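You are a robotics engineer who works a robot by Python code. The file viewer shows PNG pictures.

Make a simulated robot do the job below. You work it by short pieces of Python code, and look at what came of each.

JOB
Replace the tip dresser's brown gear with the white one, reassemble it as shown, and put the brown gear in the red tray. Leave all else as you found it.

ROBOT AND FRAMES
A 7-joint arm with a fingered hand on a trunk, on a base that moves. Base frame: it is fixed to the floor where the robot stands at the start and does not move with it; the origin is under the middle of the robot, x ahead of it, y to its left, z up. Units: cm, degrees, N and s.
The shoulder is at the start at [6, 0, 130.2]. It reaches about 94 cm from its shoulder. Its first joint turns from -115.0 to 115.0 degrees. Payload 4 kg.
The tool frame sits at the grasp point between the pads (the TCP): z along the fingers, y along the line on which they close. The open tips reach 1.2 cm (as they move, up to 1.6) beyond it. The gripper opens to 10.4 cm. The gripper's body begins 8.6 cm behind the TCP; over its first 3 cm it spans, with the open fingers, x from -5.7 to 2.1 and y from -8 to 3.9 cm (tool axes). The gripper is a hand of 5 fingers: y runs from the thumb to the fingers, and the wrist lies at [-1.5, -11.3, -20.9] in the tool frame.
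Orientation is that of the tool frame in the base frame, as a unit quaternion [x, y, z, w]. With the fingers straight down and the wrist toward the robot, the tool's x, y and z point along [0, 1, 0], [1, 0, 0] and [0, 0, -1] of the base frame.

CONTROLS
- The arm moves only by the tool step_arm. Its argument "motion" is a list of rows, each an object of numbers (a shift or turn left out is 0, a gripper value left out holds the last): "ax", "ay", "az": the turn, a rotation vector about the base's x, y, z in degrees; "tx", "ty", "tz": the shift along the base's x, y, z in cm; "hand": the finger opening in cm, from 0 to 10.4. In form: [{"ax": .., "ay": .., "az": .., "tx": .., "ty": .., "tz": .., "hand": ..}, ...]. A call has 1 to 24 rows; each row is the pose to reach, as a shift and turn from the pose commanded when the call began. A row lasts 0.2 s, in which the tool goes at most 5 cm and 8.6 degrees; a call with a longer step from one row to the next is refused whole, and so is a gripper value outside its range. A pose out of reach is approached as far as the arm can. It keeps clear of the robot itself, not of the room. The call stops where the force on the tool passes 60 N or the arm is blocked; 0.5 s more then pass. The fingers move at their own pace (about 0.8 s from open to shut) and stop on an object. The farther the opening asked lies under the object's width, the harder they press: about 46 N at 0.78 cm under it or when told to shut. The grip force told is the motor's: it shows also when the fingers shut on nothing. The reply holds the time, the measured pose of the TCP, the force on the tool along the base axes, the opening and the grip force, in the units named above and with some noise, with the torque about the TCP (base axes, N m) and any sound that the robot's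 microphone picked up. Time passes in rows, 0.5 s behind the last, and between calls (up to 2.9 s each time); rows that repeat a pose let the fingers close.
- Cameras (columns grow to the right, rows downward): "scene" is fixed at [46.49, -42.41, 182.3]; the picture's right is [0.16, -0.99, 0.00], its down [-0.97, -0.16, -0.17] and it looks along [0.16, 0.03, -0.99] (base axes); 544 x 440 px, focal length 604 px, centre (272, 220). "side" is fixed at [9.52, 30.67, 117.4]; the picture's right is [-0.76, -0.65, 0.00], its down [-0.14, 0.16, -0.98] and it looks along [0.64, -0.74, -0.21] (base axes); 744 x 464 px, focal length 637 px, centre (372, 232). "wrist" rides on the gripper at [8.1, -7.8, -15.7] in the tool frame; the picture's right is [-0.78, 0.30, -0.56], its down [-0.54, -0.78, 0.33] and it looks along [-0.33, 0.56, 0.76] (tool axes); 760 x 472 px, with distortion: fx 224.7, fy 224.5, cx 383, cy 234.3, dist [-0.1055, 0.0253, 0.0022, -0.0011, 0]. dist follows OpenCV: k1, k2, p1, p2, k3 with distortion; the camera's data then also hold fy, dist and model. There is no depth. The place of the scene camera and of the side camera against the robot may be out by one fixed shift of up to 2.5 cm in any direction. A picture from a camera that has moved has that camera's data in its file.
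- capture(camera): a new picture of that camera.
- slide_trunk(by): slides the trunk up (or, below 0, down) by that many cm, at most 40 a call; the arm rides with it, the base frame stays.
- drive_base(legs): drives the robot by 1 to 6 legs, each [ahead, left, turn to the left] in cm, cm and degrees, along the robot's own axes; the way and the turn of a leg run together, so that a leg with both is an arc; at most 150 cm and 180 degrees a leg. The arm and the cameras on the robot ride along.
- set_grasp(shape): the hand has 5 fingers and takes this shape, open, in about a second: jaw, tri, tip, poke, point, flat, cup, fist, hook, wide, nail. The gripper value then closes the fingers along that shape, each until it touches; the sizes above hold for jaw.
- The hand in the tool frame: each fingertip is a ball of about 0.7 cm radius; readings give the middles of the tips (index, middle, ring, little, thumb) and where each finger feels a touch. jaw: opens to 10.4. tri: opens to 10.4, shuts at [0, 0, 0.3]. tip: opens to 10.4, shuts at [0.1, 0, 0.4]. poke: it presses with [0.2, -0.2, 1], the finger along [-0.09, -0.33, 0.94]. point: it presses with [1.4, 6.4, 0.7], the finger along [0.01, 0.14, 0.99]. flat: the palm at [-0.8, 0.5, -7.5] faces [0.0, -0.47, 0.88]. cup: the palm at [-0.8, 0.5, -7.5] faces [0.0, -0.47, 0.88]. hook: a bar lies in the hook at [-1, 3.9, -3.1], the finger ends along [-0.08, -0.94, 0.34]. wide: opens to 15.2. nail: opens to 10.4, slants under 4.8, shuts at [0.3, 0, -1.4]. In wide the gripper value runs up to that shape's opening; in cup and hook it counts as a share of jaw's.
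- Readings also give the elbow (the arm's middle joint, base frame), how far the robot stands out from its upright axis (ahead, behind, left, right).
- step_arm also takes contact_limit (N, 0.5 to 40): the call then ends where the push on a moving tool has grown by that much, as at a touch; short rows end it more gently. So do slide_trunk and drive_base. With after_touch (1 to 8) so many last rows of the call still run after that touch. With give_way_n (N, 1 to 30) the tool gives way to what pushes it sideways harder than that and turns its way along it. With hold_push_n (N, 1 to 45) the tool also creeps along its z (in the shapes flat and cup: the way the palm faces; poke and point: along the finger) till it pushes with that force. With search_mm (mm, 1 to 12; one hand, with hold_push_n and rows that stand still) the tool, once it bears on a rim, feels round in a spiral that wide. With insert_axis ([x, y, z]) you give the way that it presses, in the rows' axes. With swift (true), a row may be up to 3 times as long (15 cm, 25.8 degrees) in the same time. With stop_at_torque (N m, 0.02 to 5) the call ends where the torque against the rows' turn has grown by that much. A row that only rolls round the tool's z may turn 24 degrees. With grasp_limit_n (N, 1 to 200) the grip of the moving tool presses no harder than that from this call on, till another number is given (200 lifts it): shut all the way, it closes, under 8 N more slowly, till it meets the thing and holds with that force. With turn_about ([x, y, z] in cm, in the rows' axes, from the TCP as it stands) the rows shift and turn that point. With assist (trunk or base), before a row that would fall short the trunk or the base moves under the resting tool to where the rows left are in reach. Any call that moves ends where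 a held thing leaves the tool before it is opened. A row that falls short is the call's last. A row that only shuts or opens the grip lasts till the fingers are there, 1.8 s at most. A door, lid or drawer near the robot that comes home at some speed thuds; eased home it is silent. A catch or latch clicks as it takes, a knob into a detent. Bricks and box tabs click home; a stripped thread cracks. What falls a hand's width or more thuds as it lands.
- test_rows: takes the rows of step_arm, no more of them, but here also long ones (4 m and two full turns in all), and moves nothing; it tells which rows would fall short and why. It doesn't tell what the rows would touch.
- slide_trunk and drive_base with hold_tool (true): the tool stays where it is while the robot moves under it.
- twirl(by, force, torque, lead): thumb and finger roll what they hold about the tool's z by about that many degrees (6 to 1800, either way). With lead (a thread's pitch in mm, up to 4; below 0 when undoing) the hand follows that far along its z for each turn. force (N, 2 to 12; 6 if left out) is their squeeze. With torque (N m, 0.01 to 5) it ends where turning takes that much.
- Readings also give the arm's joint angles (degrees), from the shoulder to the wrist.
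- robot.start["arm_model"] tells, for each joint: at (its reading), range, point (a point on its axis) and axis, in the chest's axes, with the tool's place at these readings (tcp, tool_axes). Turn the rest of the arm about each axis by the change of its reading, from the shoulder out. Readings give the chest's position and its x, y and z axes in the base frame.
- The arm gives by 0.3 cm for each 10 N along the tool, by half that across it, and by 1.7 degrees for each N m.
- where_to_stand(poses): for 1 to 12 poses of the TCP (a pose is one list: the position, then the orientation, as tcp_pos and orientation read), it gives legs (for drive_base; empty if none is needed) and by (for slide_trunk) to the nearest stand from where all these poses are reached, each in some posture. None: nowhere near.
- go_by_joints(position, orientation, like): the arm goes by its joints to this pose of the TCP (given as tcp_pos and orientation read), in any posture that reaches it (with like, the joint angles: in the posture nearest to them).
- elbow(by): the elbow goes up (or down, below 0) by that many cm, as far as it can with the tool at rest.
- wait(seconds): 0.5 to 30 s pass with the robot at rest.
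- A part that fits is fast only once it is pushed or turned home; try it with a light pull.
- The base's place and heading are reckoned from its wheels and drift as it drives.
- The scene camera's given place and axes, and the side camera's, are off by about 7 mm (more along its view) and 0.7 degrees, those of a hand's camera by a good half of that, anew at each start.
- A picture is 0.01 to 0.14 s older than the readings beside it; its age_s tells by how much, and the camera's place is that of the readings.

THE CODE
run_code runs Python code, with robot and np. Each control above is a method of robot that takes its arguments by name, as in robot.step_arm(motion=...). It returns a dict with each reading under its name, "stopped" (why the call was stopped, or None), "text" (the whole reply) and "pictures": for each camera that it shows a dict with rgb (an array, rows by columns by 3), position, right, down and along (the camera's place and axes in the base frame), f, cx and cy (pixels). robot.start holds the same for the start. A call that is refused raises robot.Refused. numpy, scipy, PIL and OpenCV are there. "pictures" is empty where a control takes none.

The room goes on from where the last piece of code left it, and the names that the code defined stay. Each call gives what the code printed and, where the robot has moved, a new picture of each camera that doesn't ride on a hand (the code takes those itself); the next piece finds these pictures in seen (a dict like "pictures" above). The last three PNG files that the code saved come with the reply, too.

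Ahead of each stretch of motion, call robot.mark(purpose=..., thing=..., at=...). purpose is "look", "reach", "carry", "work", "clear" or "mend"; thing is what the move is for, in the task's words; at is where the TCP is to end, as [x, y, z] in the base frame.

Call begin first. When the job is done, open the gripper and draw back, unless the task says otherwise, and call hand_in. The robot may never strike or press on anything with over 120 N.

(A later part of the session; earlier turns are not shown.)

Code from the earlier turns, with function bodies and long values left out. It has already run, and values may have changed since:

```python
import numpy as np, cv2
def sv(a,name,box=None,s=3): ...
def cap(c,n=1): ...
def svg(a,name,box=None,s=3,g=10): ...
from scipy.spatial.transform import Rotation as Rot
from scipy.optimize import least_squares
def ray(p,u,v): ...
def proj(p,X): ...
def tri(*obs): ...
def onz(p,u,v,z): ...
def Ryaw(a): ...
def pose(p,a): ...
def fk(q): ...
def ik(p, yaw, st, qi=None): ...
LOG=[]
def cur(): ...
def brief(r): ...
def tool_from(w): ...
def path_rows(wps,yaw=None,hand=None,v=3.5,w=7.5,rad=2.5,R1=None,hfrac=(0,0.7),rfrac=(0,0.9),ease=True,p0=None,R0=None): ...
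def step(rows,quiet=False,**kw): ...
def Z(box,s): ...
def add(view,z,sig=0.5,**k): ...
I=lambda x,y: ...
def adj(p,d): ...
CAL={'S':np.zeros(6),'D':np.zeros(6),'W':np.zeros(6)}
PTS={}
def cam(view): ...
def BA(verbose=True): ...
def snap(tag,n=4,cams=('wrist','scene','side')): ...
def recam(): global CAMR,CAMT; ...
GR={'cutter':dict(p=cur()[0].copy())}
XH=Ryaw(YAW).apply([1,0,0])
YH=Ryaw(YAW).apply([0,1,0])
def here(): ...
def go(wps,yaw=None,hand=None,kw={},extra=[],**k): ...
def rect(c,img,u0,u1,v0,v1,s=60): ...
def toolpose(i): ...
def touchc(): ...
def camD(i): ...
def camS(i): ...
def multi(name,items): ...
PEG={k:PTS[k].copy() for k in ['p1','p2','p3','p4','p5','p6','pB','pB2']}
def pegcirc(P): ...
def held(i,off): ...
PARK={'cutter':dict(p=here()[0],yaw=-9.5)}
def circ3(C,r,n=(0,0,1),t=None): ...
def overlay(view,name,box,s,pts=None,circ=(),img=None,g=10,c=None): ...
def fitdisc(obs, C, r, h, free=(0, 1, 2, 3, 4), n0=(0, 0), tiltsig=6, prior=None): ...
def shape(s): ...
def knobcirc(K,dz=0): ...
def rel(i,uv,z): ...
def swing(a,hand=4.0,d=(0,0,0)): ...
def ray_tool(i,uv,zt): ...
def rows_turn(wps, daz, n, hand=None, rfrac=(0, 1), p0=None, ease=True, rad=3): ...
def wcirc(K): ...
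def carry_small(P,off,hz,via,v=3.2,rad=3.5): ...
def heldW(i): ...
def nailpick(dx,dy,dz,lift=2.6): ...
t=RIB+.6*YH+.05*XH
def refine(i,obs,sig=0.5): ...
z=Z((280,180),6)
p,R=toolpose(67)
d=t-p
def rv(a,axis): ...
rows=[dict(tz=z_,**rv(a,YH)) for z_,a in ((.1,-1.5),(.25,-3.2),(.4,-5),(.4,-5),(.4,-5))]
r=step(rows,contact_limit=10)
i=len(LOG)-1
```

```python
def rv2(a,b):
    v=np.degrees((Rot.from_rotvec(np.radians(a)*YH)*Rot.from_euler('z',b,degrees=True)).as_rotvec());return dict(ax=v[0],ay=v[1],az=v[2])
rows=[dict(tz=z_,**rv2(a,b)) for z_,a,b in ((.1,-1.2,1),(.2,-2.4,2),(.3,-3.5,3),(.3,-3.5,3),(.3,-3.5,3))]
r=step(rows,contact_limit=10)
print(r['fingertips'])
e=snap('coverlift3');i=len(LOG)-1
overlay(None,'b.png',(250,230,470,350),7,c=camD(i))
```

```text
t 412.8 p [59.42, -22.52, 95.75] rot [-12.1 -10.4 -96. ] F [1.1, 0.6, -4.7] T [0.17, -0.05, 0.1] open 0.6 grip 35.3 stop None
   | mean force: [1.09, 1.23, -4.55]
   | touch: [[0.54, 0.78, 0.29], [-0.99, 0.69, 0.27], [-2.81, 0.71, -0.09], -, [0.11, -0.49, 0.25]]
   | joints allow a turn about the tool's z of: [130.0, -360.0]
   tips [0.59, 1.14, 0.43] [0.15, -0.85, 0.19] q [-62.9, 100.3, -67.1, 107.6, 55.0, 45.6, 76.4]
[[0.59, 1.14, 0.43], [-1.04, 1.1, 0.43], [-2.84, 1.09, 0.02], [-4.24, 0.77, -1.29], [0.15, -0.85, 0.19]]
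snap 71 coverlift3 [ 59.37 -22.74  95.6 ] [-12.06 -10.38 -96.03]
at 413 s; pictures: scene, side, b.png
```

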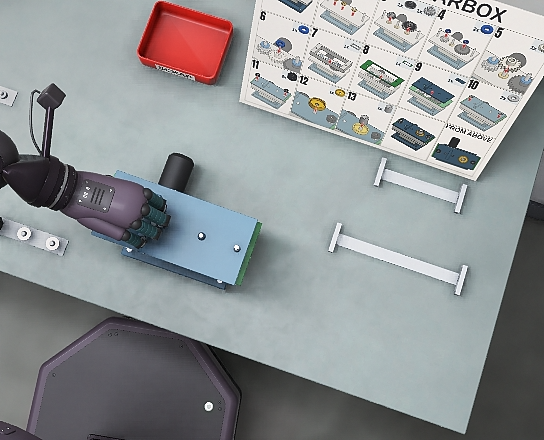

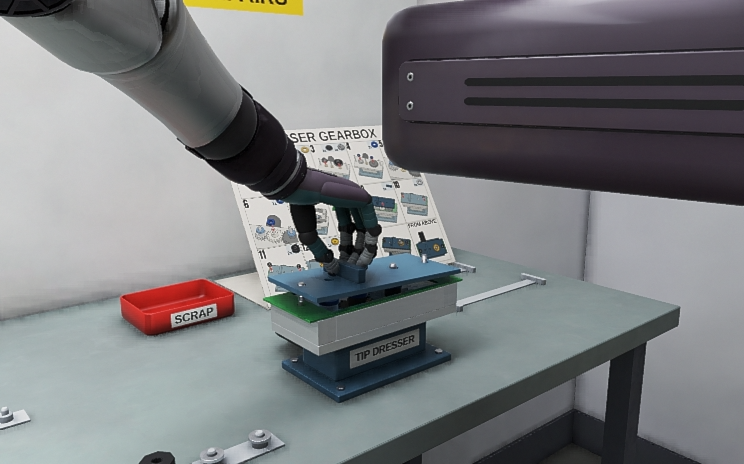

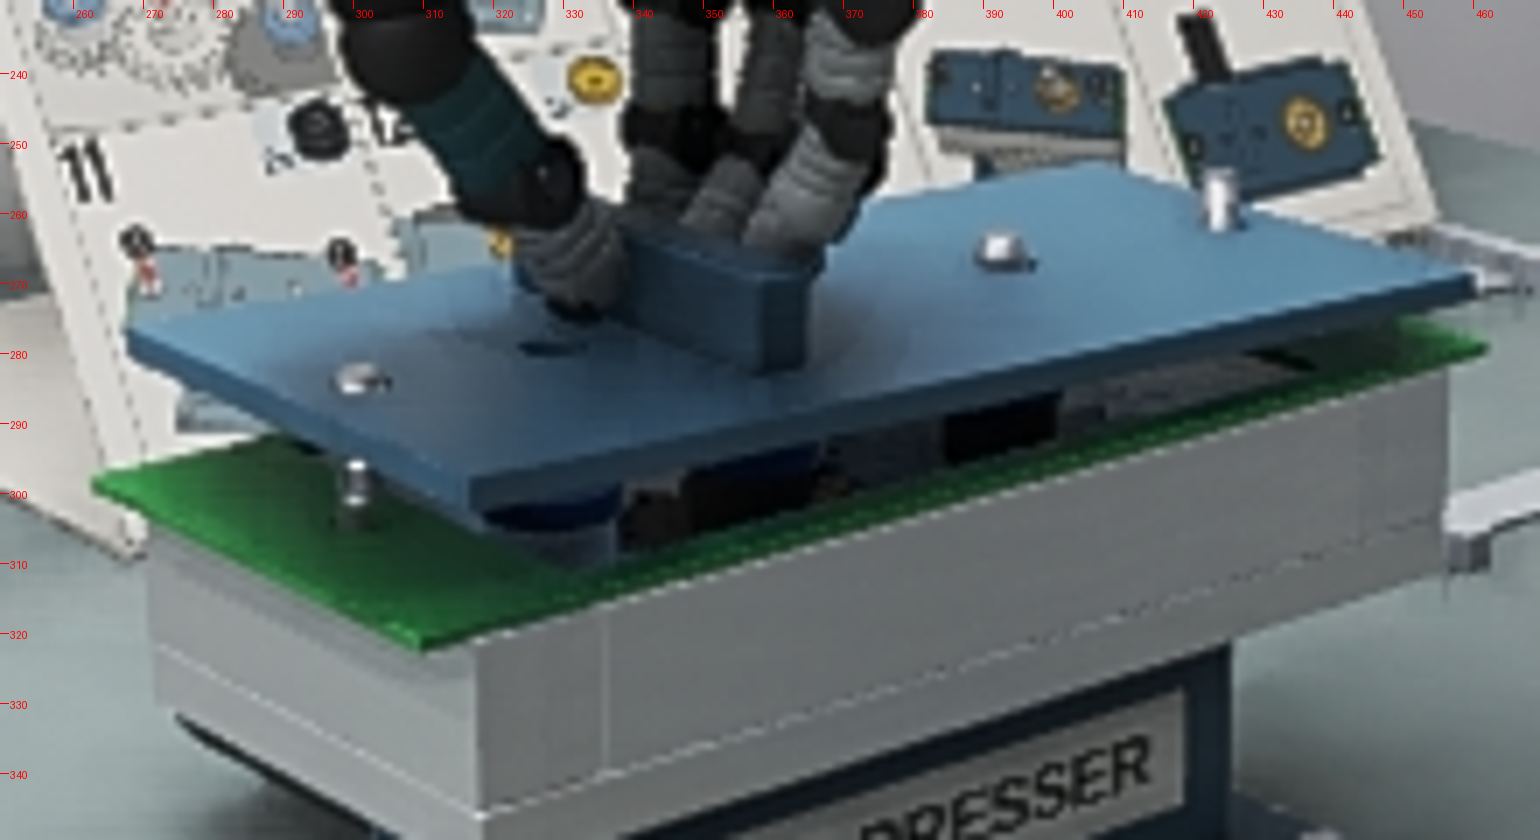

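```python
rows=[dict(tz=z_,tx=.05,ty=.05,**rv2(a,b)) for z_,a,b in ((.2,-1,1),(.5,-2,2),(1.0,-2.5,2.5),(1.6,-2.5,2.5),(2.2,-2.5,2.5),(2.6,-2.5,2.5),(2.6,-2.5,2.5),(2.6,-2.5,2.5))]
r=step(rows,contact_limit=8)
print(r['fingertips'])
e=snap('coverfree');i=len(LOG)-1
overlay(None,'b.png',(250,210,470,350),7,c=camD(i))
overlay(None,'a.png',(70,150,290,310),6,c=camS(i))
overlay(i,'c.png',(230,150,480,400),5,g=20)
```

```text
t 414.8 p [59.47, -22.45, 98.6] rot [-14.6 -12.6 -93.4] F [-0.2, 0.3, -3.5] T [0.14, -0.04, 0.0] open 0.55 grip 34.6 stop None
   | mean force: [0.09, 0.43, -3.65]
   | touch: [[0.67, 0.89, 0.29], [-0.92, 0.52, 0.21], [-2.63, 0.29, -0.25], -, [0.16, -0.45, 0.3]]
   | joints allow a turn about the tool's z of: [130.0, -360.0]
   tips [0.59, 1.14, 0.43] [0.25, -0.92, 0.15] q [-65.6, 100.2, -70.0, 109.5, 52.6, 46.6, 75.1]
[[0.59, 1.14, 0.43], [-0.97, 1.1, 0.37], [-2.7, 0.68, -0.05], [-4.24, 0.77, -1.29], [0.25, -0.92, 0.15]]
snap 72 coverfree [ 59.51 -22.42  98.51] [-14.51 -12.58 -93.54]
at 415 s; pictures: scene, side, b.png, a.png, c.png
```

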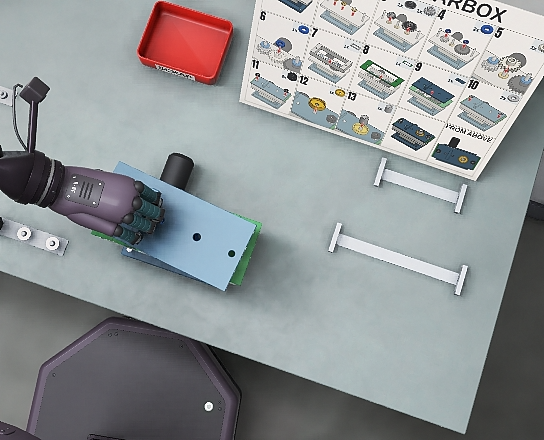

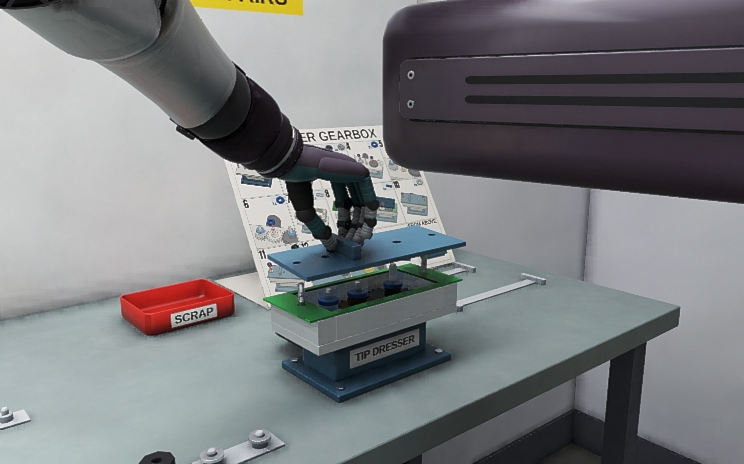

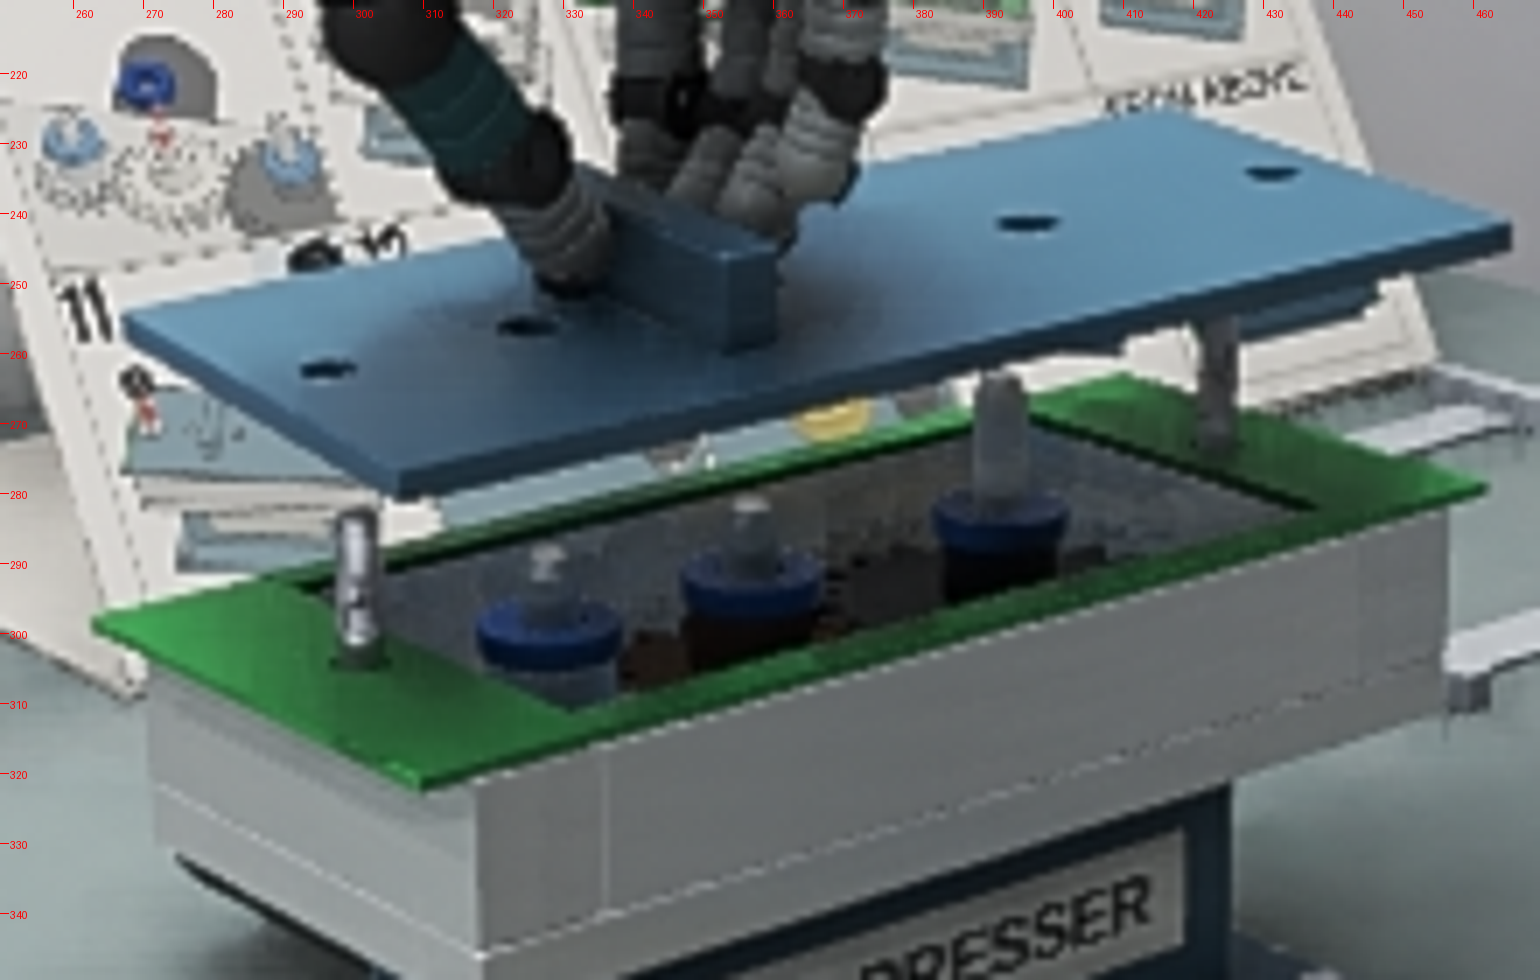

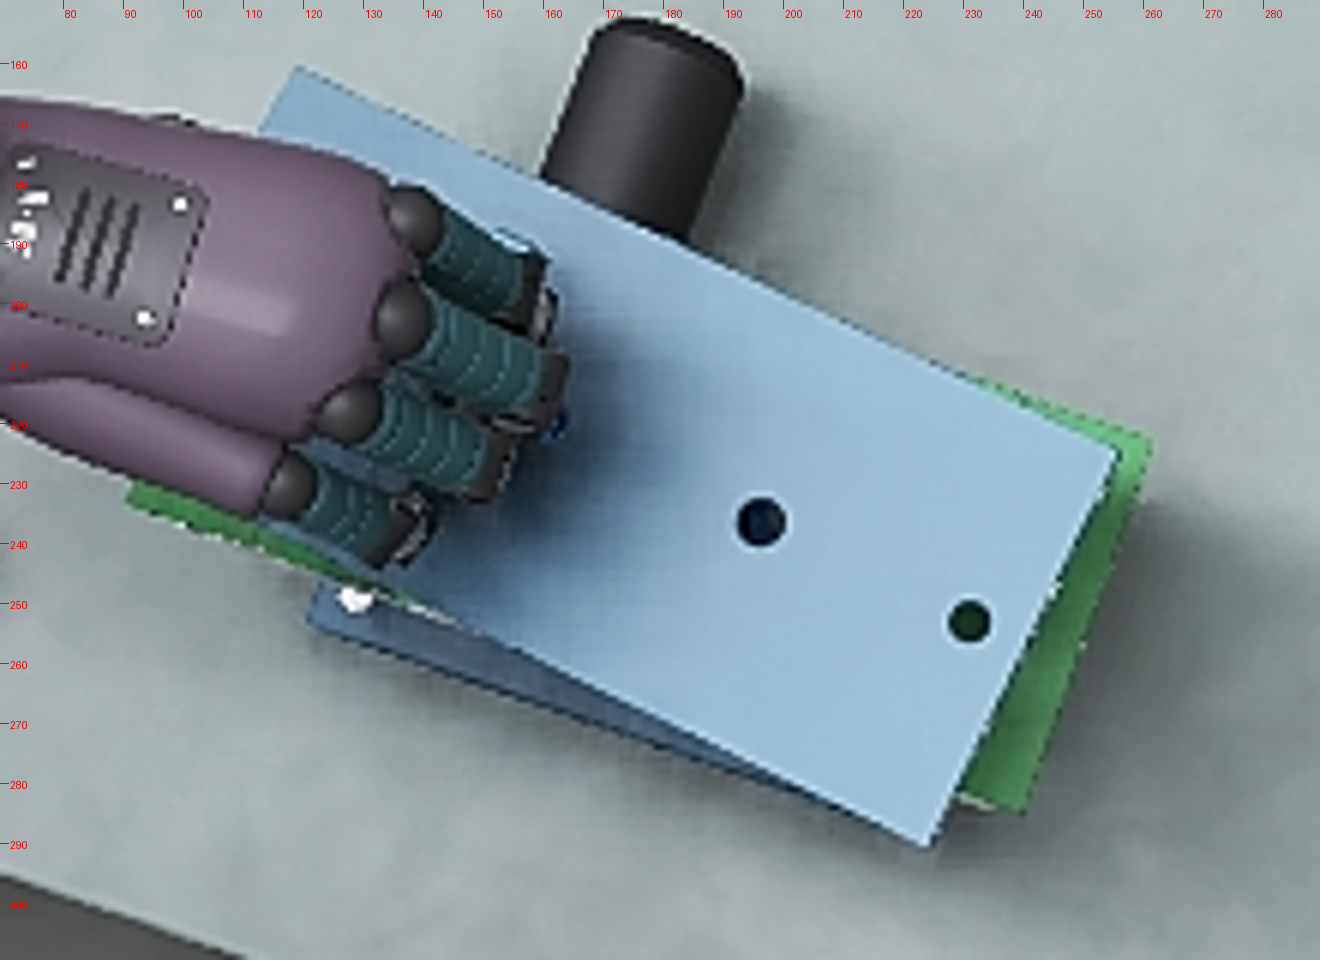

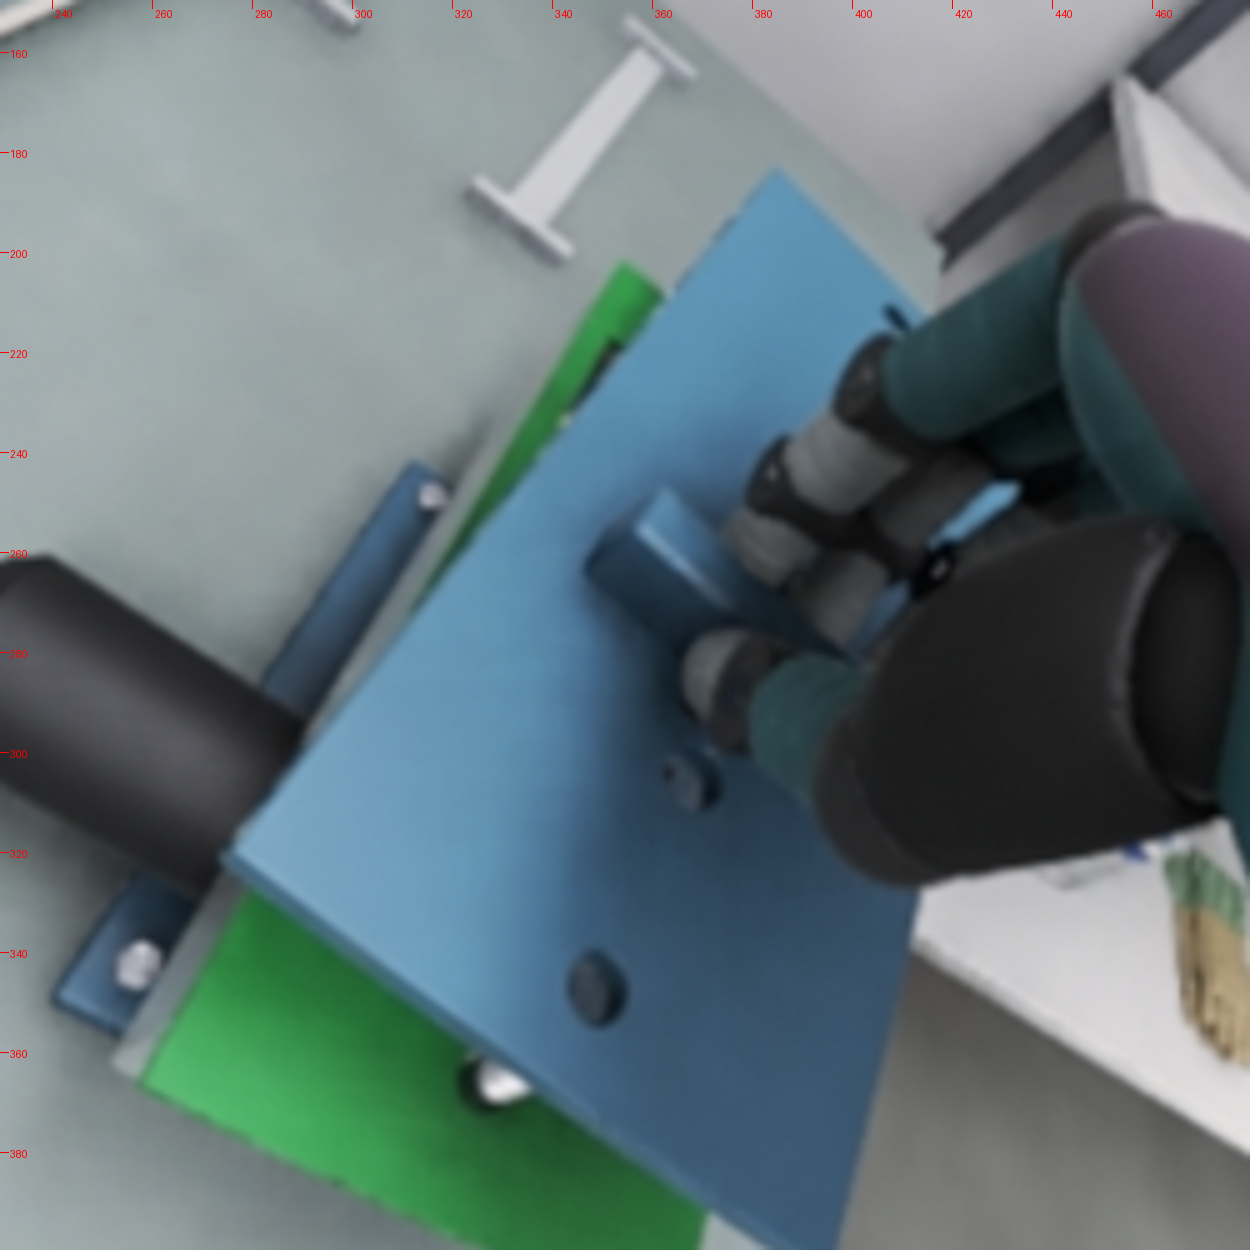

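```python
print(PARK); print(GR); print(PEG)
svg(72,'scene','a.png') if False else None
```

```text
{'cutter': {'p': array([57.96, 19.6 , 85.59]), 'yaw': -9.5}, 'dish': {'p': array([57.16, 14.71, 83.86]), 'yaw': -9.8}, 'knobL': {'p': array([56.3 ,  9.69, 84.48]), 'yaw': -9.8}, 'knobR': {'p': array([55.36,  4.95, 84.4 ]), 'yaw': -9.8}, 'washL': {'p': array([54.7 , -0.55, 82.35]), 'yaw': -9.8}, 'washR': {'p': array([53.66, -5.55, 82.41]), 'yaw': -9.8}}
{'cutter': {'p': array([ 57.39, -30.02,  95.36])}, 'dish': {'p': array([ 57.46, -29.98,  93.83])}, 'cover': {'p': array([ 59.47, -22.58,  94.14])}}
{'p1': array([53.65, -5.05, 83.64]), 'p2': array([54.51, -0.13, 83.66]), 'p3': array([55.37,  4.79, 83.64]), 'p4': array([56.23,  9.71, 83.64]), 'p5': array([57.09, 14.63, 83.64]), 'p6': array([57.95, 19.55, 83.64]), 'pB': array([77.36,  9.2 , 83.65]), 'pB2': array([78.41, 15.16, 83.64])}
at 415 s; pictures: none, as the robot has not moved
```

```python
from scipy.optimize import least_squares
# cover model in its own frame: a (along XH), b (along YH), z top=0; seated frame
CC3=np.array([58.13,-26.1,92.67])
def cov_local(X): 
    d=np.array(X)-CC3; return np.array([d@XH,d@YH,d[2]])
CM={'BL':cov_local(PTS['cBL']),'BR':cov_local(PTS['cBR']),'FL':cov_local(PTS['cFL']),'FR':cov_local(PTS['cFR']),
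    'hL':cov_local([59.78,-16.65,92.67]),'hR':cov_local([56.53,-35.55,92.67]),'h1':cov_local([59.13,-20.27,92.67]),'h2':cov_local([58.37,-24.49,92.67]),'h3':cov_local([57.37,-30.12,92.67]),
    'ribB':cov_local(PTS['ribB']),'ribF':cov_local(PTS['ribF'])}
for k,v in CM.items(): print(k,v.round(2))
B0=np.array([XH,YH,[0,0,1]]).T
def covW(x,k):
    v=CM[k] if isinstance(k,str) else np.array(k)
    return x[:3]+Rot.from_rotvec(np.radians(x[3:6])).apply(B0@v)
def fitcover(obs,x0):
    def f(x): return np.concatenate([(proj(c,covW(x,k))-np.array(uv))*w for c,k,uv,w in obs])
    s=least_squares(f,x0);x=s.x
    print('cover',x[:3].round(2),'rot about XH,YH,z',(B0.T@x[3:6]).round(1),'res',s.fun.round(1));return x
zs=Z((70,150),6);zd=Z((250,210),7);zw=Z((230,150),5)
obs=[(camS(72),'BL',zs(298,66),1),(camS(72),'BR',zs(1119,452),1),(camS(72),'FR',zs(928,849),1),(camS(72),'h3',zs(761,521),1),(camS(72),'hR',zs(969,621),1),
(camD(72),'BL',zd(122,315),1),(camD(72),'FL',zd(398,476),1),(camD(72),'FR',zd(1511,225),1),(camD(72),'BR',zd(1165,107),1),(camD(72),'hL',zd(328,369),.7),(camD(72),'h1',zd(527,326),.7),(camD(72),'h3',zd(1027,222),.7),(camD(72),'hR',zd(1272,173),.7),
(cam(72),'BL',zw(222,850),1),(cam(72),'BR',zw(778,167),1),(cam(72),'hL',zw(597,989),.3),(cam(72),'h1',zw(692,779),.3)]
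xc=fitcover(obs,np.r_[CC3+[0,0,4],0,0,-6])
svg(LOG[72]['scene']['rgb'],'a.png',None,2,20)
svg(LOG[72]['side']['rgb'],'b.png',None,2,20)
svg(LOG[72]['wrist']['rgb'],'c.png',None,2,20)
```

```text
BL [10.99  5.07  0.01]
BR [-10.99   5.07  -0.02]
FL [10.99 -5.06 -0.01]
FR [-10.99  -5.07   0.  ]
hL [9.59 0.02 0.  ]
hR [-9.58  0.03  0.  ]
h1 [ 5.92 -0.01  0.  ]
h2 [ 1.63 -0.04  0.  ]
h3 [-4.09 -0.06  0.  ]
ribB [3.73 3.37 1.76]
ribF [ 3.7  -3.4   1.79]
cover [ 57.93 -26.05  97.14] rot about XH,YH,z [-0.8 -2.7 -6.7] res [-0.2 -0.4  0.1 -0.4 -0.4 -0.7 -0.7  0.1  0.1 -0.4 -0.4  0.5 -0.9  0.1 -0.1 -0.7  0.1  0.3 -0.2  0.7  0.   0.7 -0.1  0.6 -0.4  0.1  1.7 -0.8 -0.1
  0.2 -0.4 -0.4 -0.2 -0.1]
at 415 s; pictures: a.png, b.png, c.png
```

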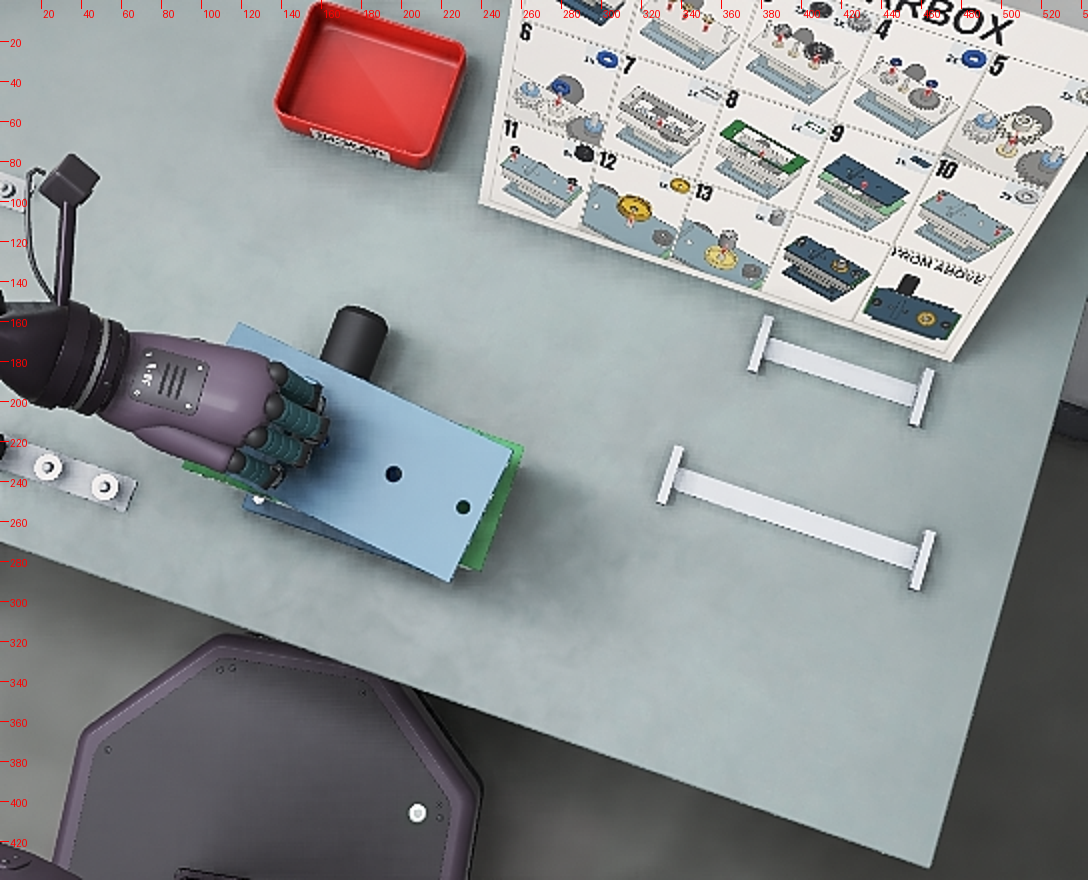

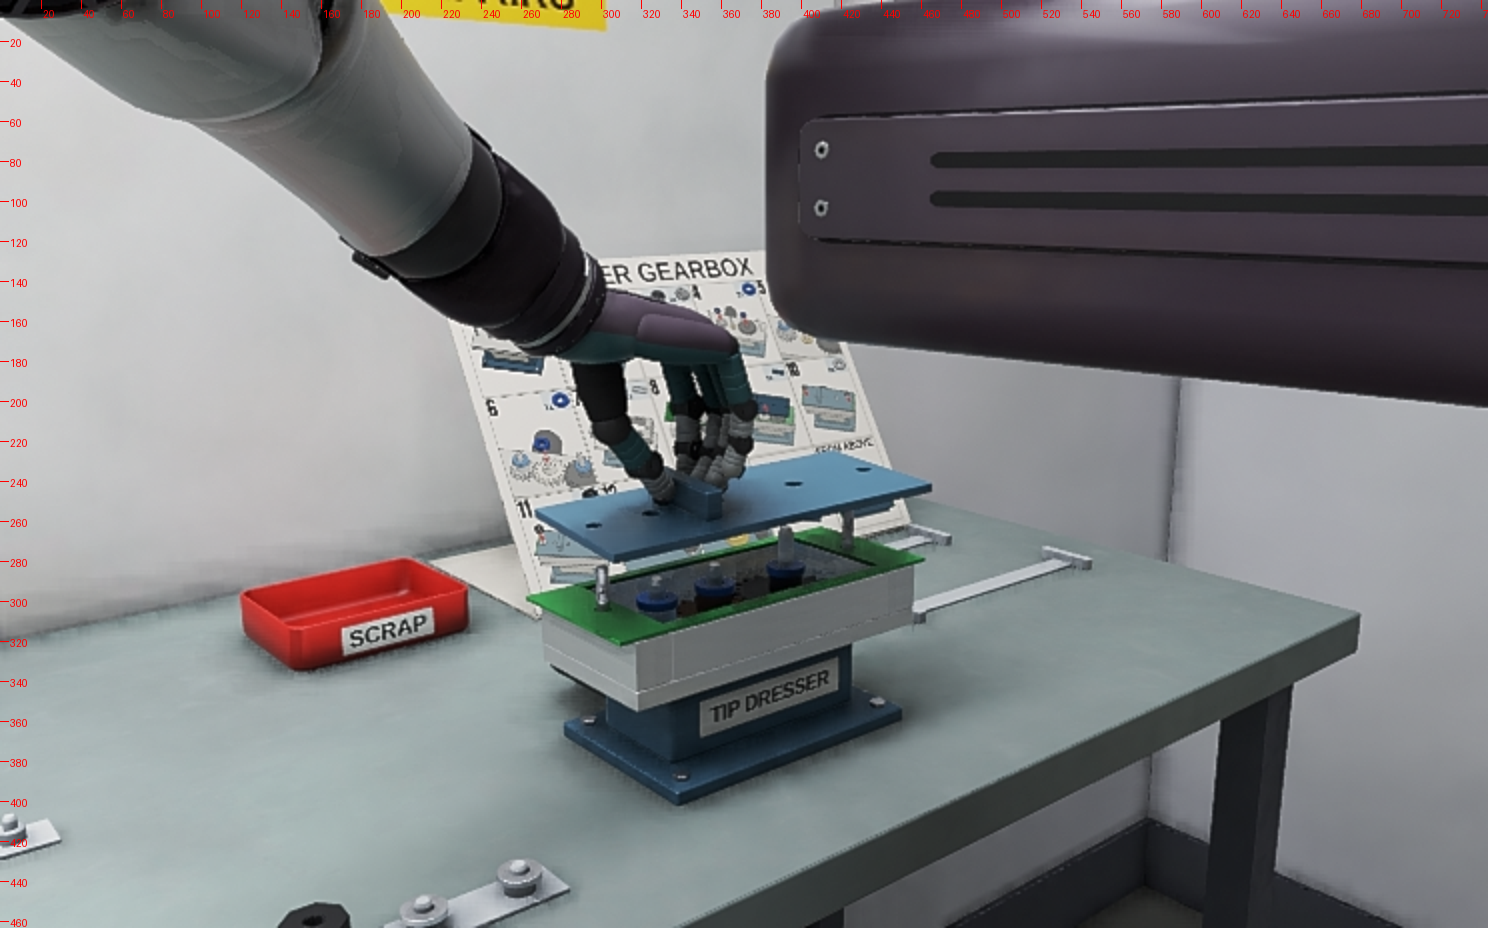

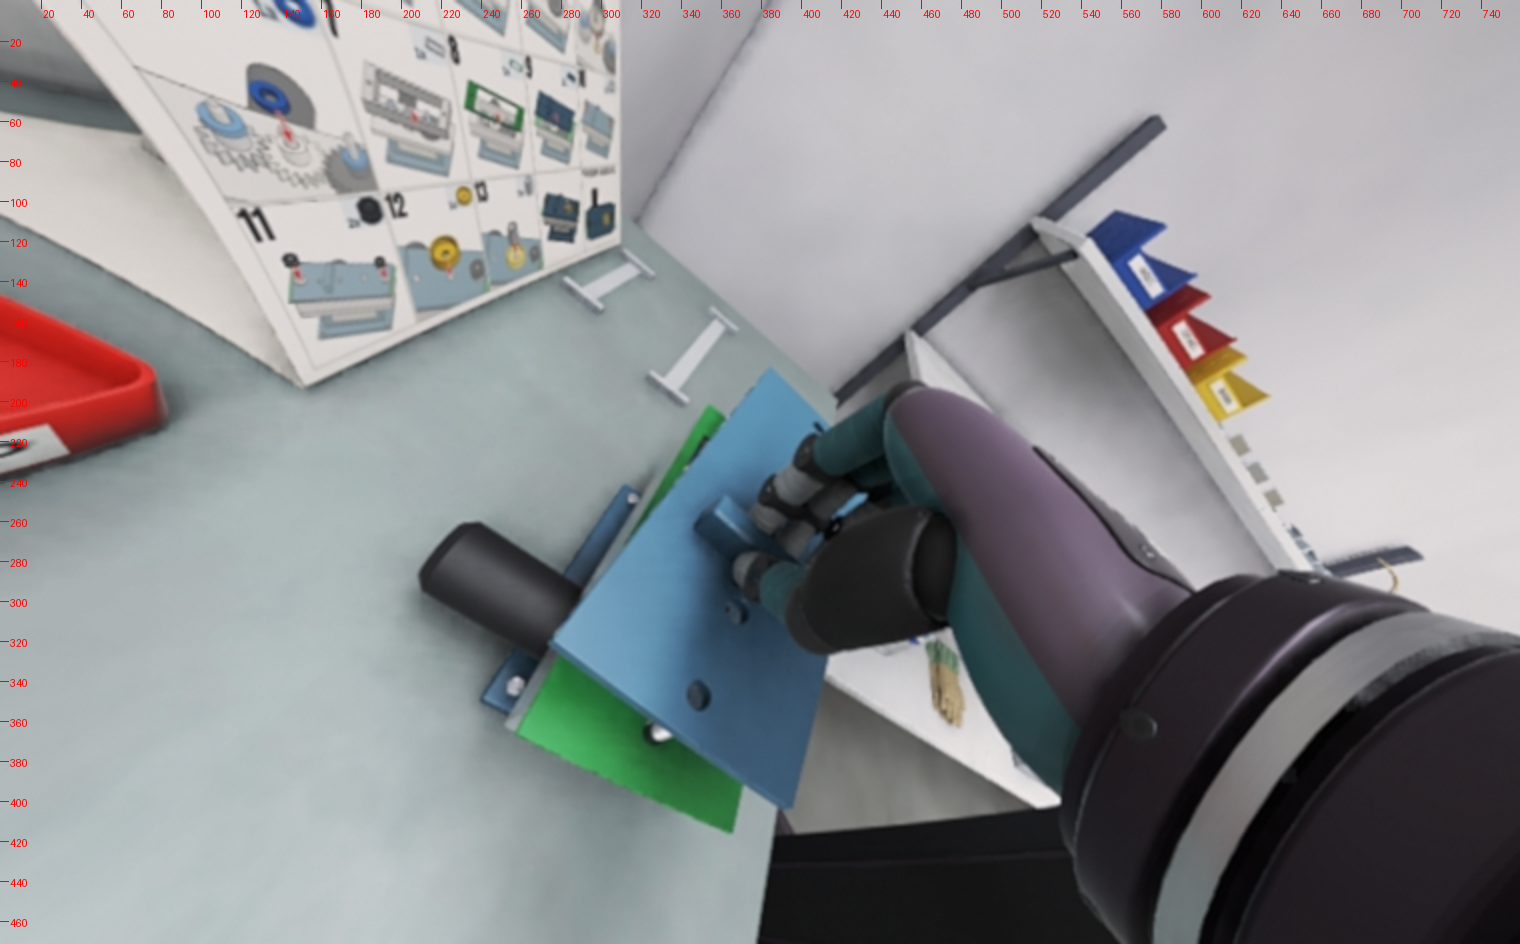

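```python
svg(LOG[72]['scene']['rgb'],'a.png',(315,210,480,305),8,10)
svg(LOG[72]['side']['rgb'],'b.png',(440,255,560,320),10,10)
```

```text
at 415 s; pictures: a.png, b.png
```

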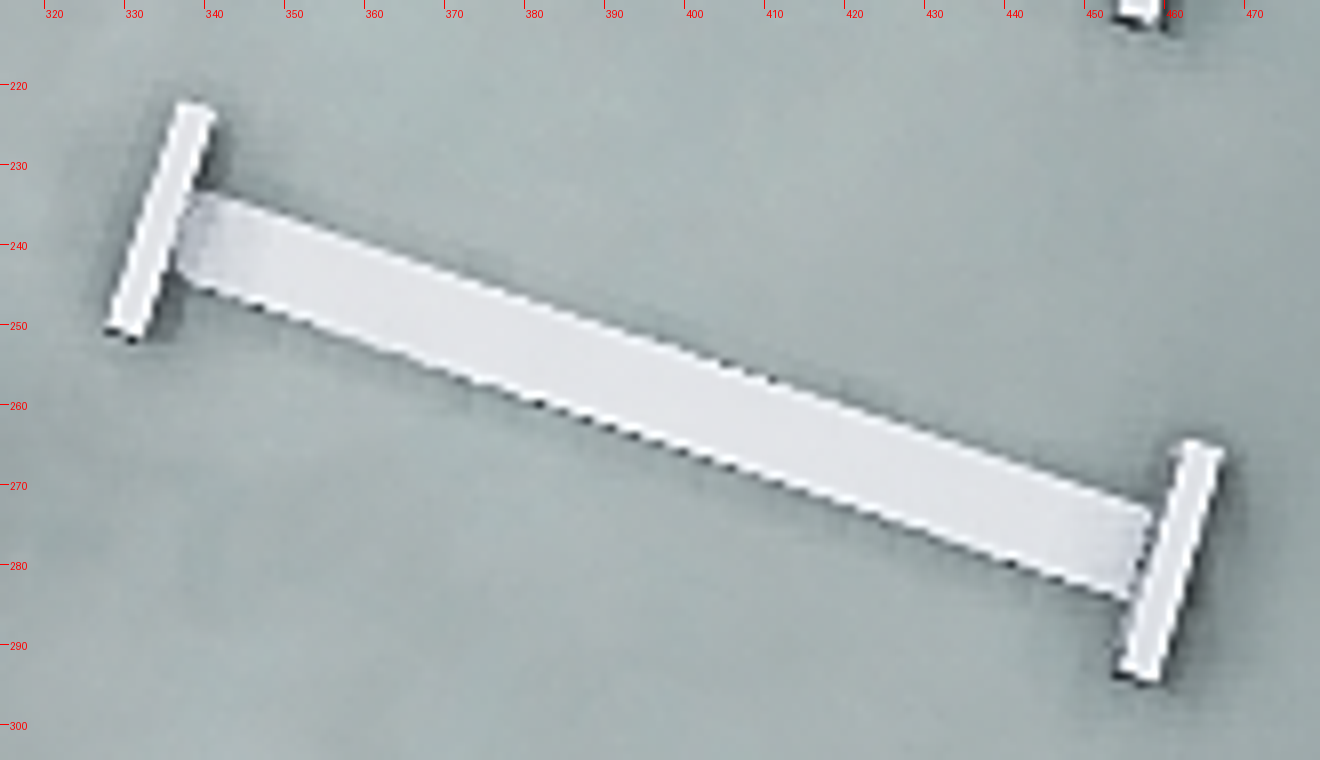

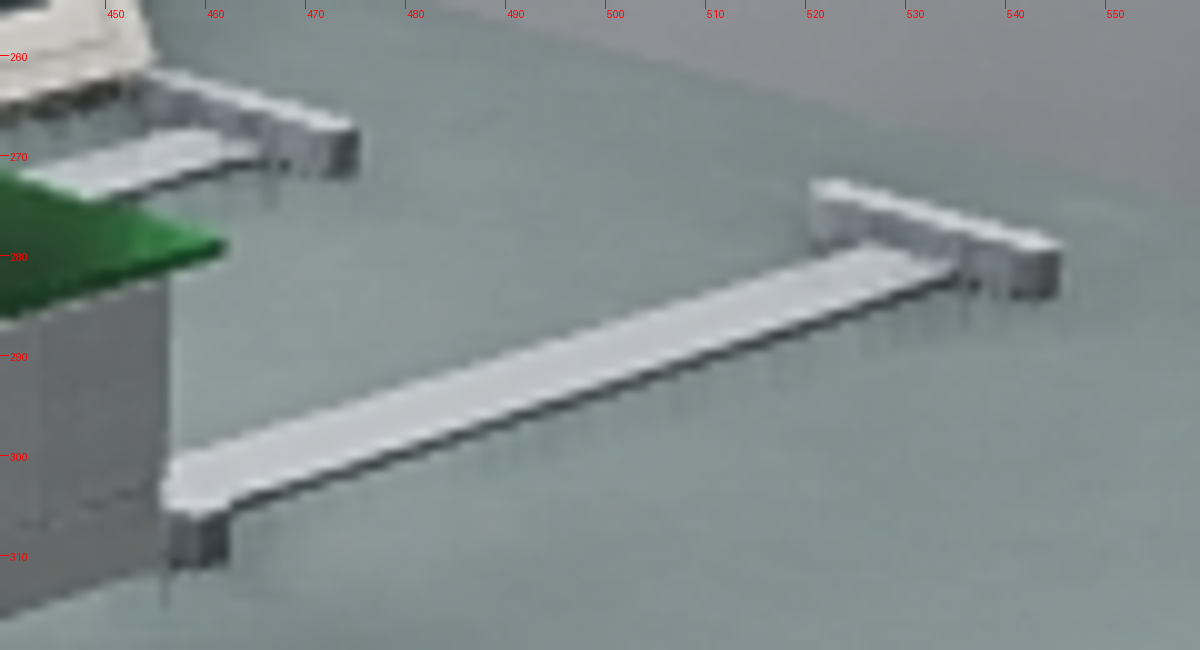

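```python
zs=Z((315,210),8)
cS=cam('S')
Lb=[onz(cS,*zs(*p),82.8) for p in [(179,99),(217,110),(144,338),(105,327)]]
Rb=[onz(cS,*zs(*p),82.8) for p in [(1187,437),(1226,449),(1157,683),(1117,671)]]
Lc=np.mean(Lb,0);Rc=np.mean(Rb,0);RESTC=(Lc+Rc)/2
print(np.round(Lb,2),np.round(Rb,2),RESTC,np.linalg.norm(Lc-Rc),np.degrees(np.arctan2(*(Lc-Rc)[[0,1]])))
zd=Z((440,255),10)
print(tri((cS,*zs(1117,671)),(cam('D'),*zd(1028,250))), tri((cS,*zs(144,338)),(cam('D'),*zd(230,505))))
def cover_to(xc,C,p,R,rot=(0,0,0)):
    Rc_=Rot.from_rotvec(np.radians(xc[3:6]));dR=Rot.from_rotvec(np.radians(B0@np.array(rot,float)))*Rc_.inv()
    return np.array(C)+dR.apply(p-xc[:3]),dR*R
p,R=toolpose(72);print(p,here()[0])
pt,Rt=cover_to(xc,[RESTC[0],RESTC[1],83.3],p,R)
print(pt,np.degrees((Rt*Ryaw(0).inv()).as_rotvec()))
p0,R0=here()
rows=path_rows([[60.6,-47,98.8],pt+[0,0,5],pt+[0,0,1.5]],R1=Rt,p0=p0,R0=R0,v=3.0,rad=6)
print(len(rows));print(robot.test_rows(motion=rows)['text'])
```

```text
[[ 64.64 -50.33  82.8 ]
 [ 64.53 -51.13  82.8 ]
 [ 59.62 -50.32  82.8 ]
 [ 59.72 -49.5   82.8 ]] [[ 61.01 -71.56  82.8 ]
 [ 60.89 -72.37  82.8 ]
 [ 55.96 -71.49  82.8 ]
 [ 56.07 -70.67  82.8 ]] [ 60.3  -60.92  82.8 ] 21.5158079633057 9.759732759815762
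(array([ 56.12, -70.56,  83.03]), array([0.08, 0.08])) (array([ 59.61, -50.3 ,  82.97]), array([0.01, 0.01]))
[ 59.51 -22.42  98.51] [ 59.49 -22.44  98.56]
[ 61.46 -57.21  84.84] [-11.65 -10.69 -87.01]
18
every row is in reach
fingertips at the last pose, as now bent (base frame): [[62.0, -58.5, 86.2], [60.4, -58.4, 86.2], [58.7, -58.1, 86.5], [57.1, -57.9, 87.7], [61.6, -56.4, 85.9]]
at 415 s; pictures: scene, side
```

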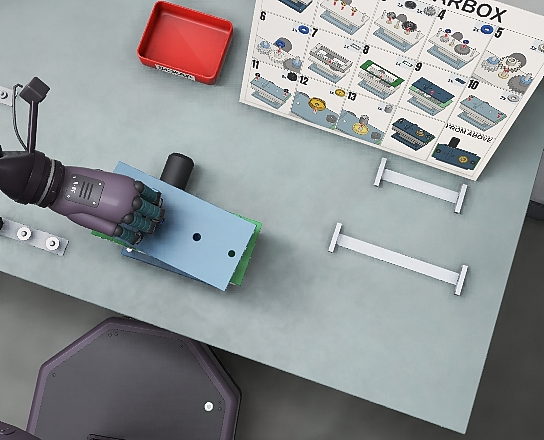

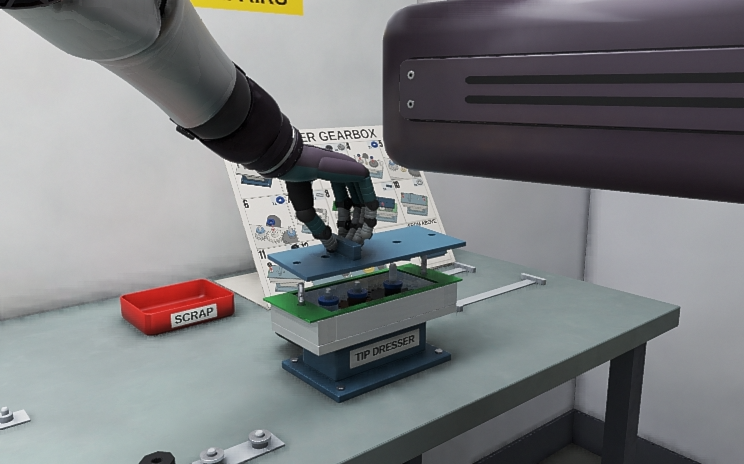

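```python
pt[2]+=0.1
robot.mark(purpose='carry',thing='blue cover to the long rest',at=[float(v) for v in pt])
r=go([p0+[0.2,-5,1.2],[61.2,-55.5,99.7],pt+[0,0,1.3]],R1=Rt,v=3.0,rad=6)
snap('cover over rest')
svg(LOG[-1]['scene']['rgb'],'a.png',(300,180,490,325),7,10)
svg(LOG[-1]['side']['rgb'],'b.png',(400,220,580,330),8,10)
svg(LOG[-1]['wrist']['rgb'],'c.png',(230,150,470,440),4,10)
```

```text
t 420.0 p [61.51, -57.26, 86.1] rot [-11.4 -10.7 -87.2] F [-1.1, 0.1, -3.9] T [0.15, -0.03, -0.02] open 0.52 grip 35.1 stop None
   | touch: [[0.66, 0.79, 0.23], [-1.03, 0.47, 0.26], [-2.61, 0.4, -0.06], -, [0.01, -0.55, 0.27]]
   | joints allow a turn about the tool's z of: [10.0, -190.0]
   tips [0.61, 1.06, 0.42] [0.19, -1.02, 0.23] q [1.3, 100.8, -56.2, 78.7, 63.4, 4.7, 33.1]
snap 73 cover over rest [ 61.46 -57.4   86.12] [-11.4  -10.63 -87.25]
at 420 s; pictures: scene, side, a.png, b.png, c.png
```

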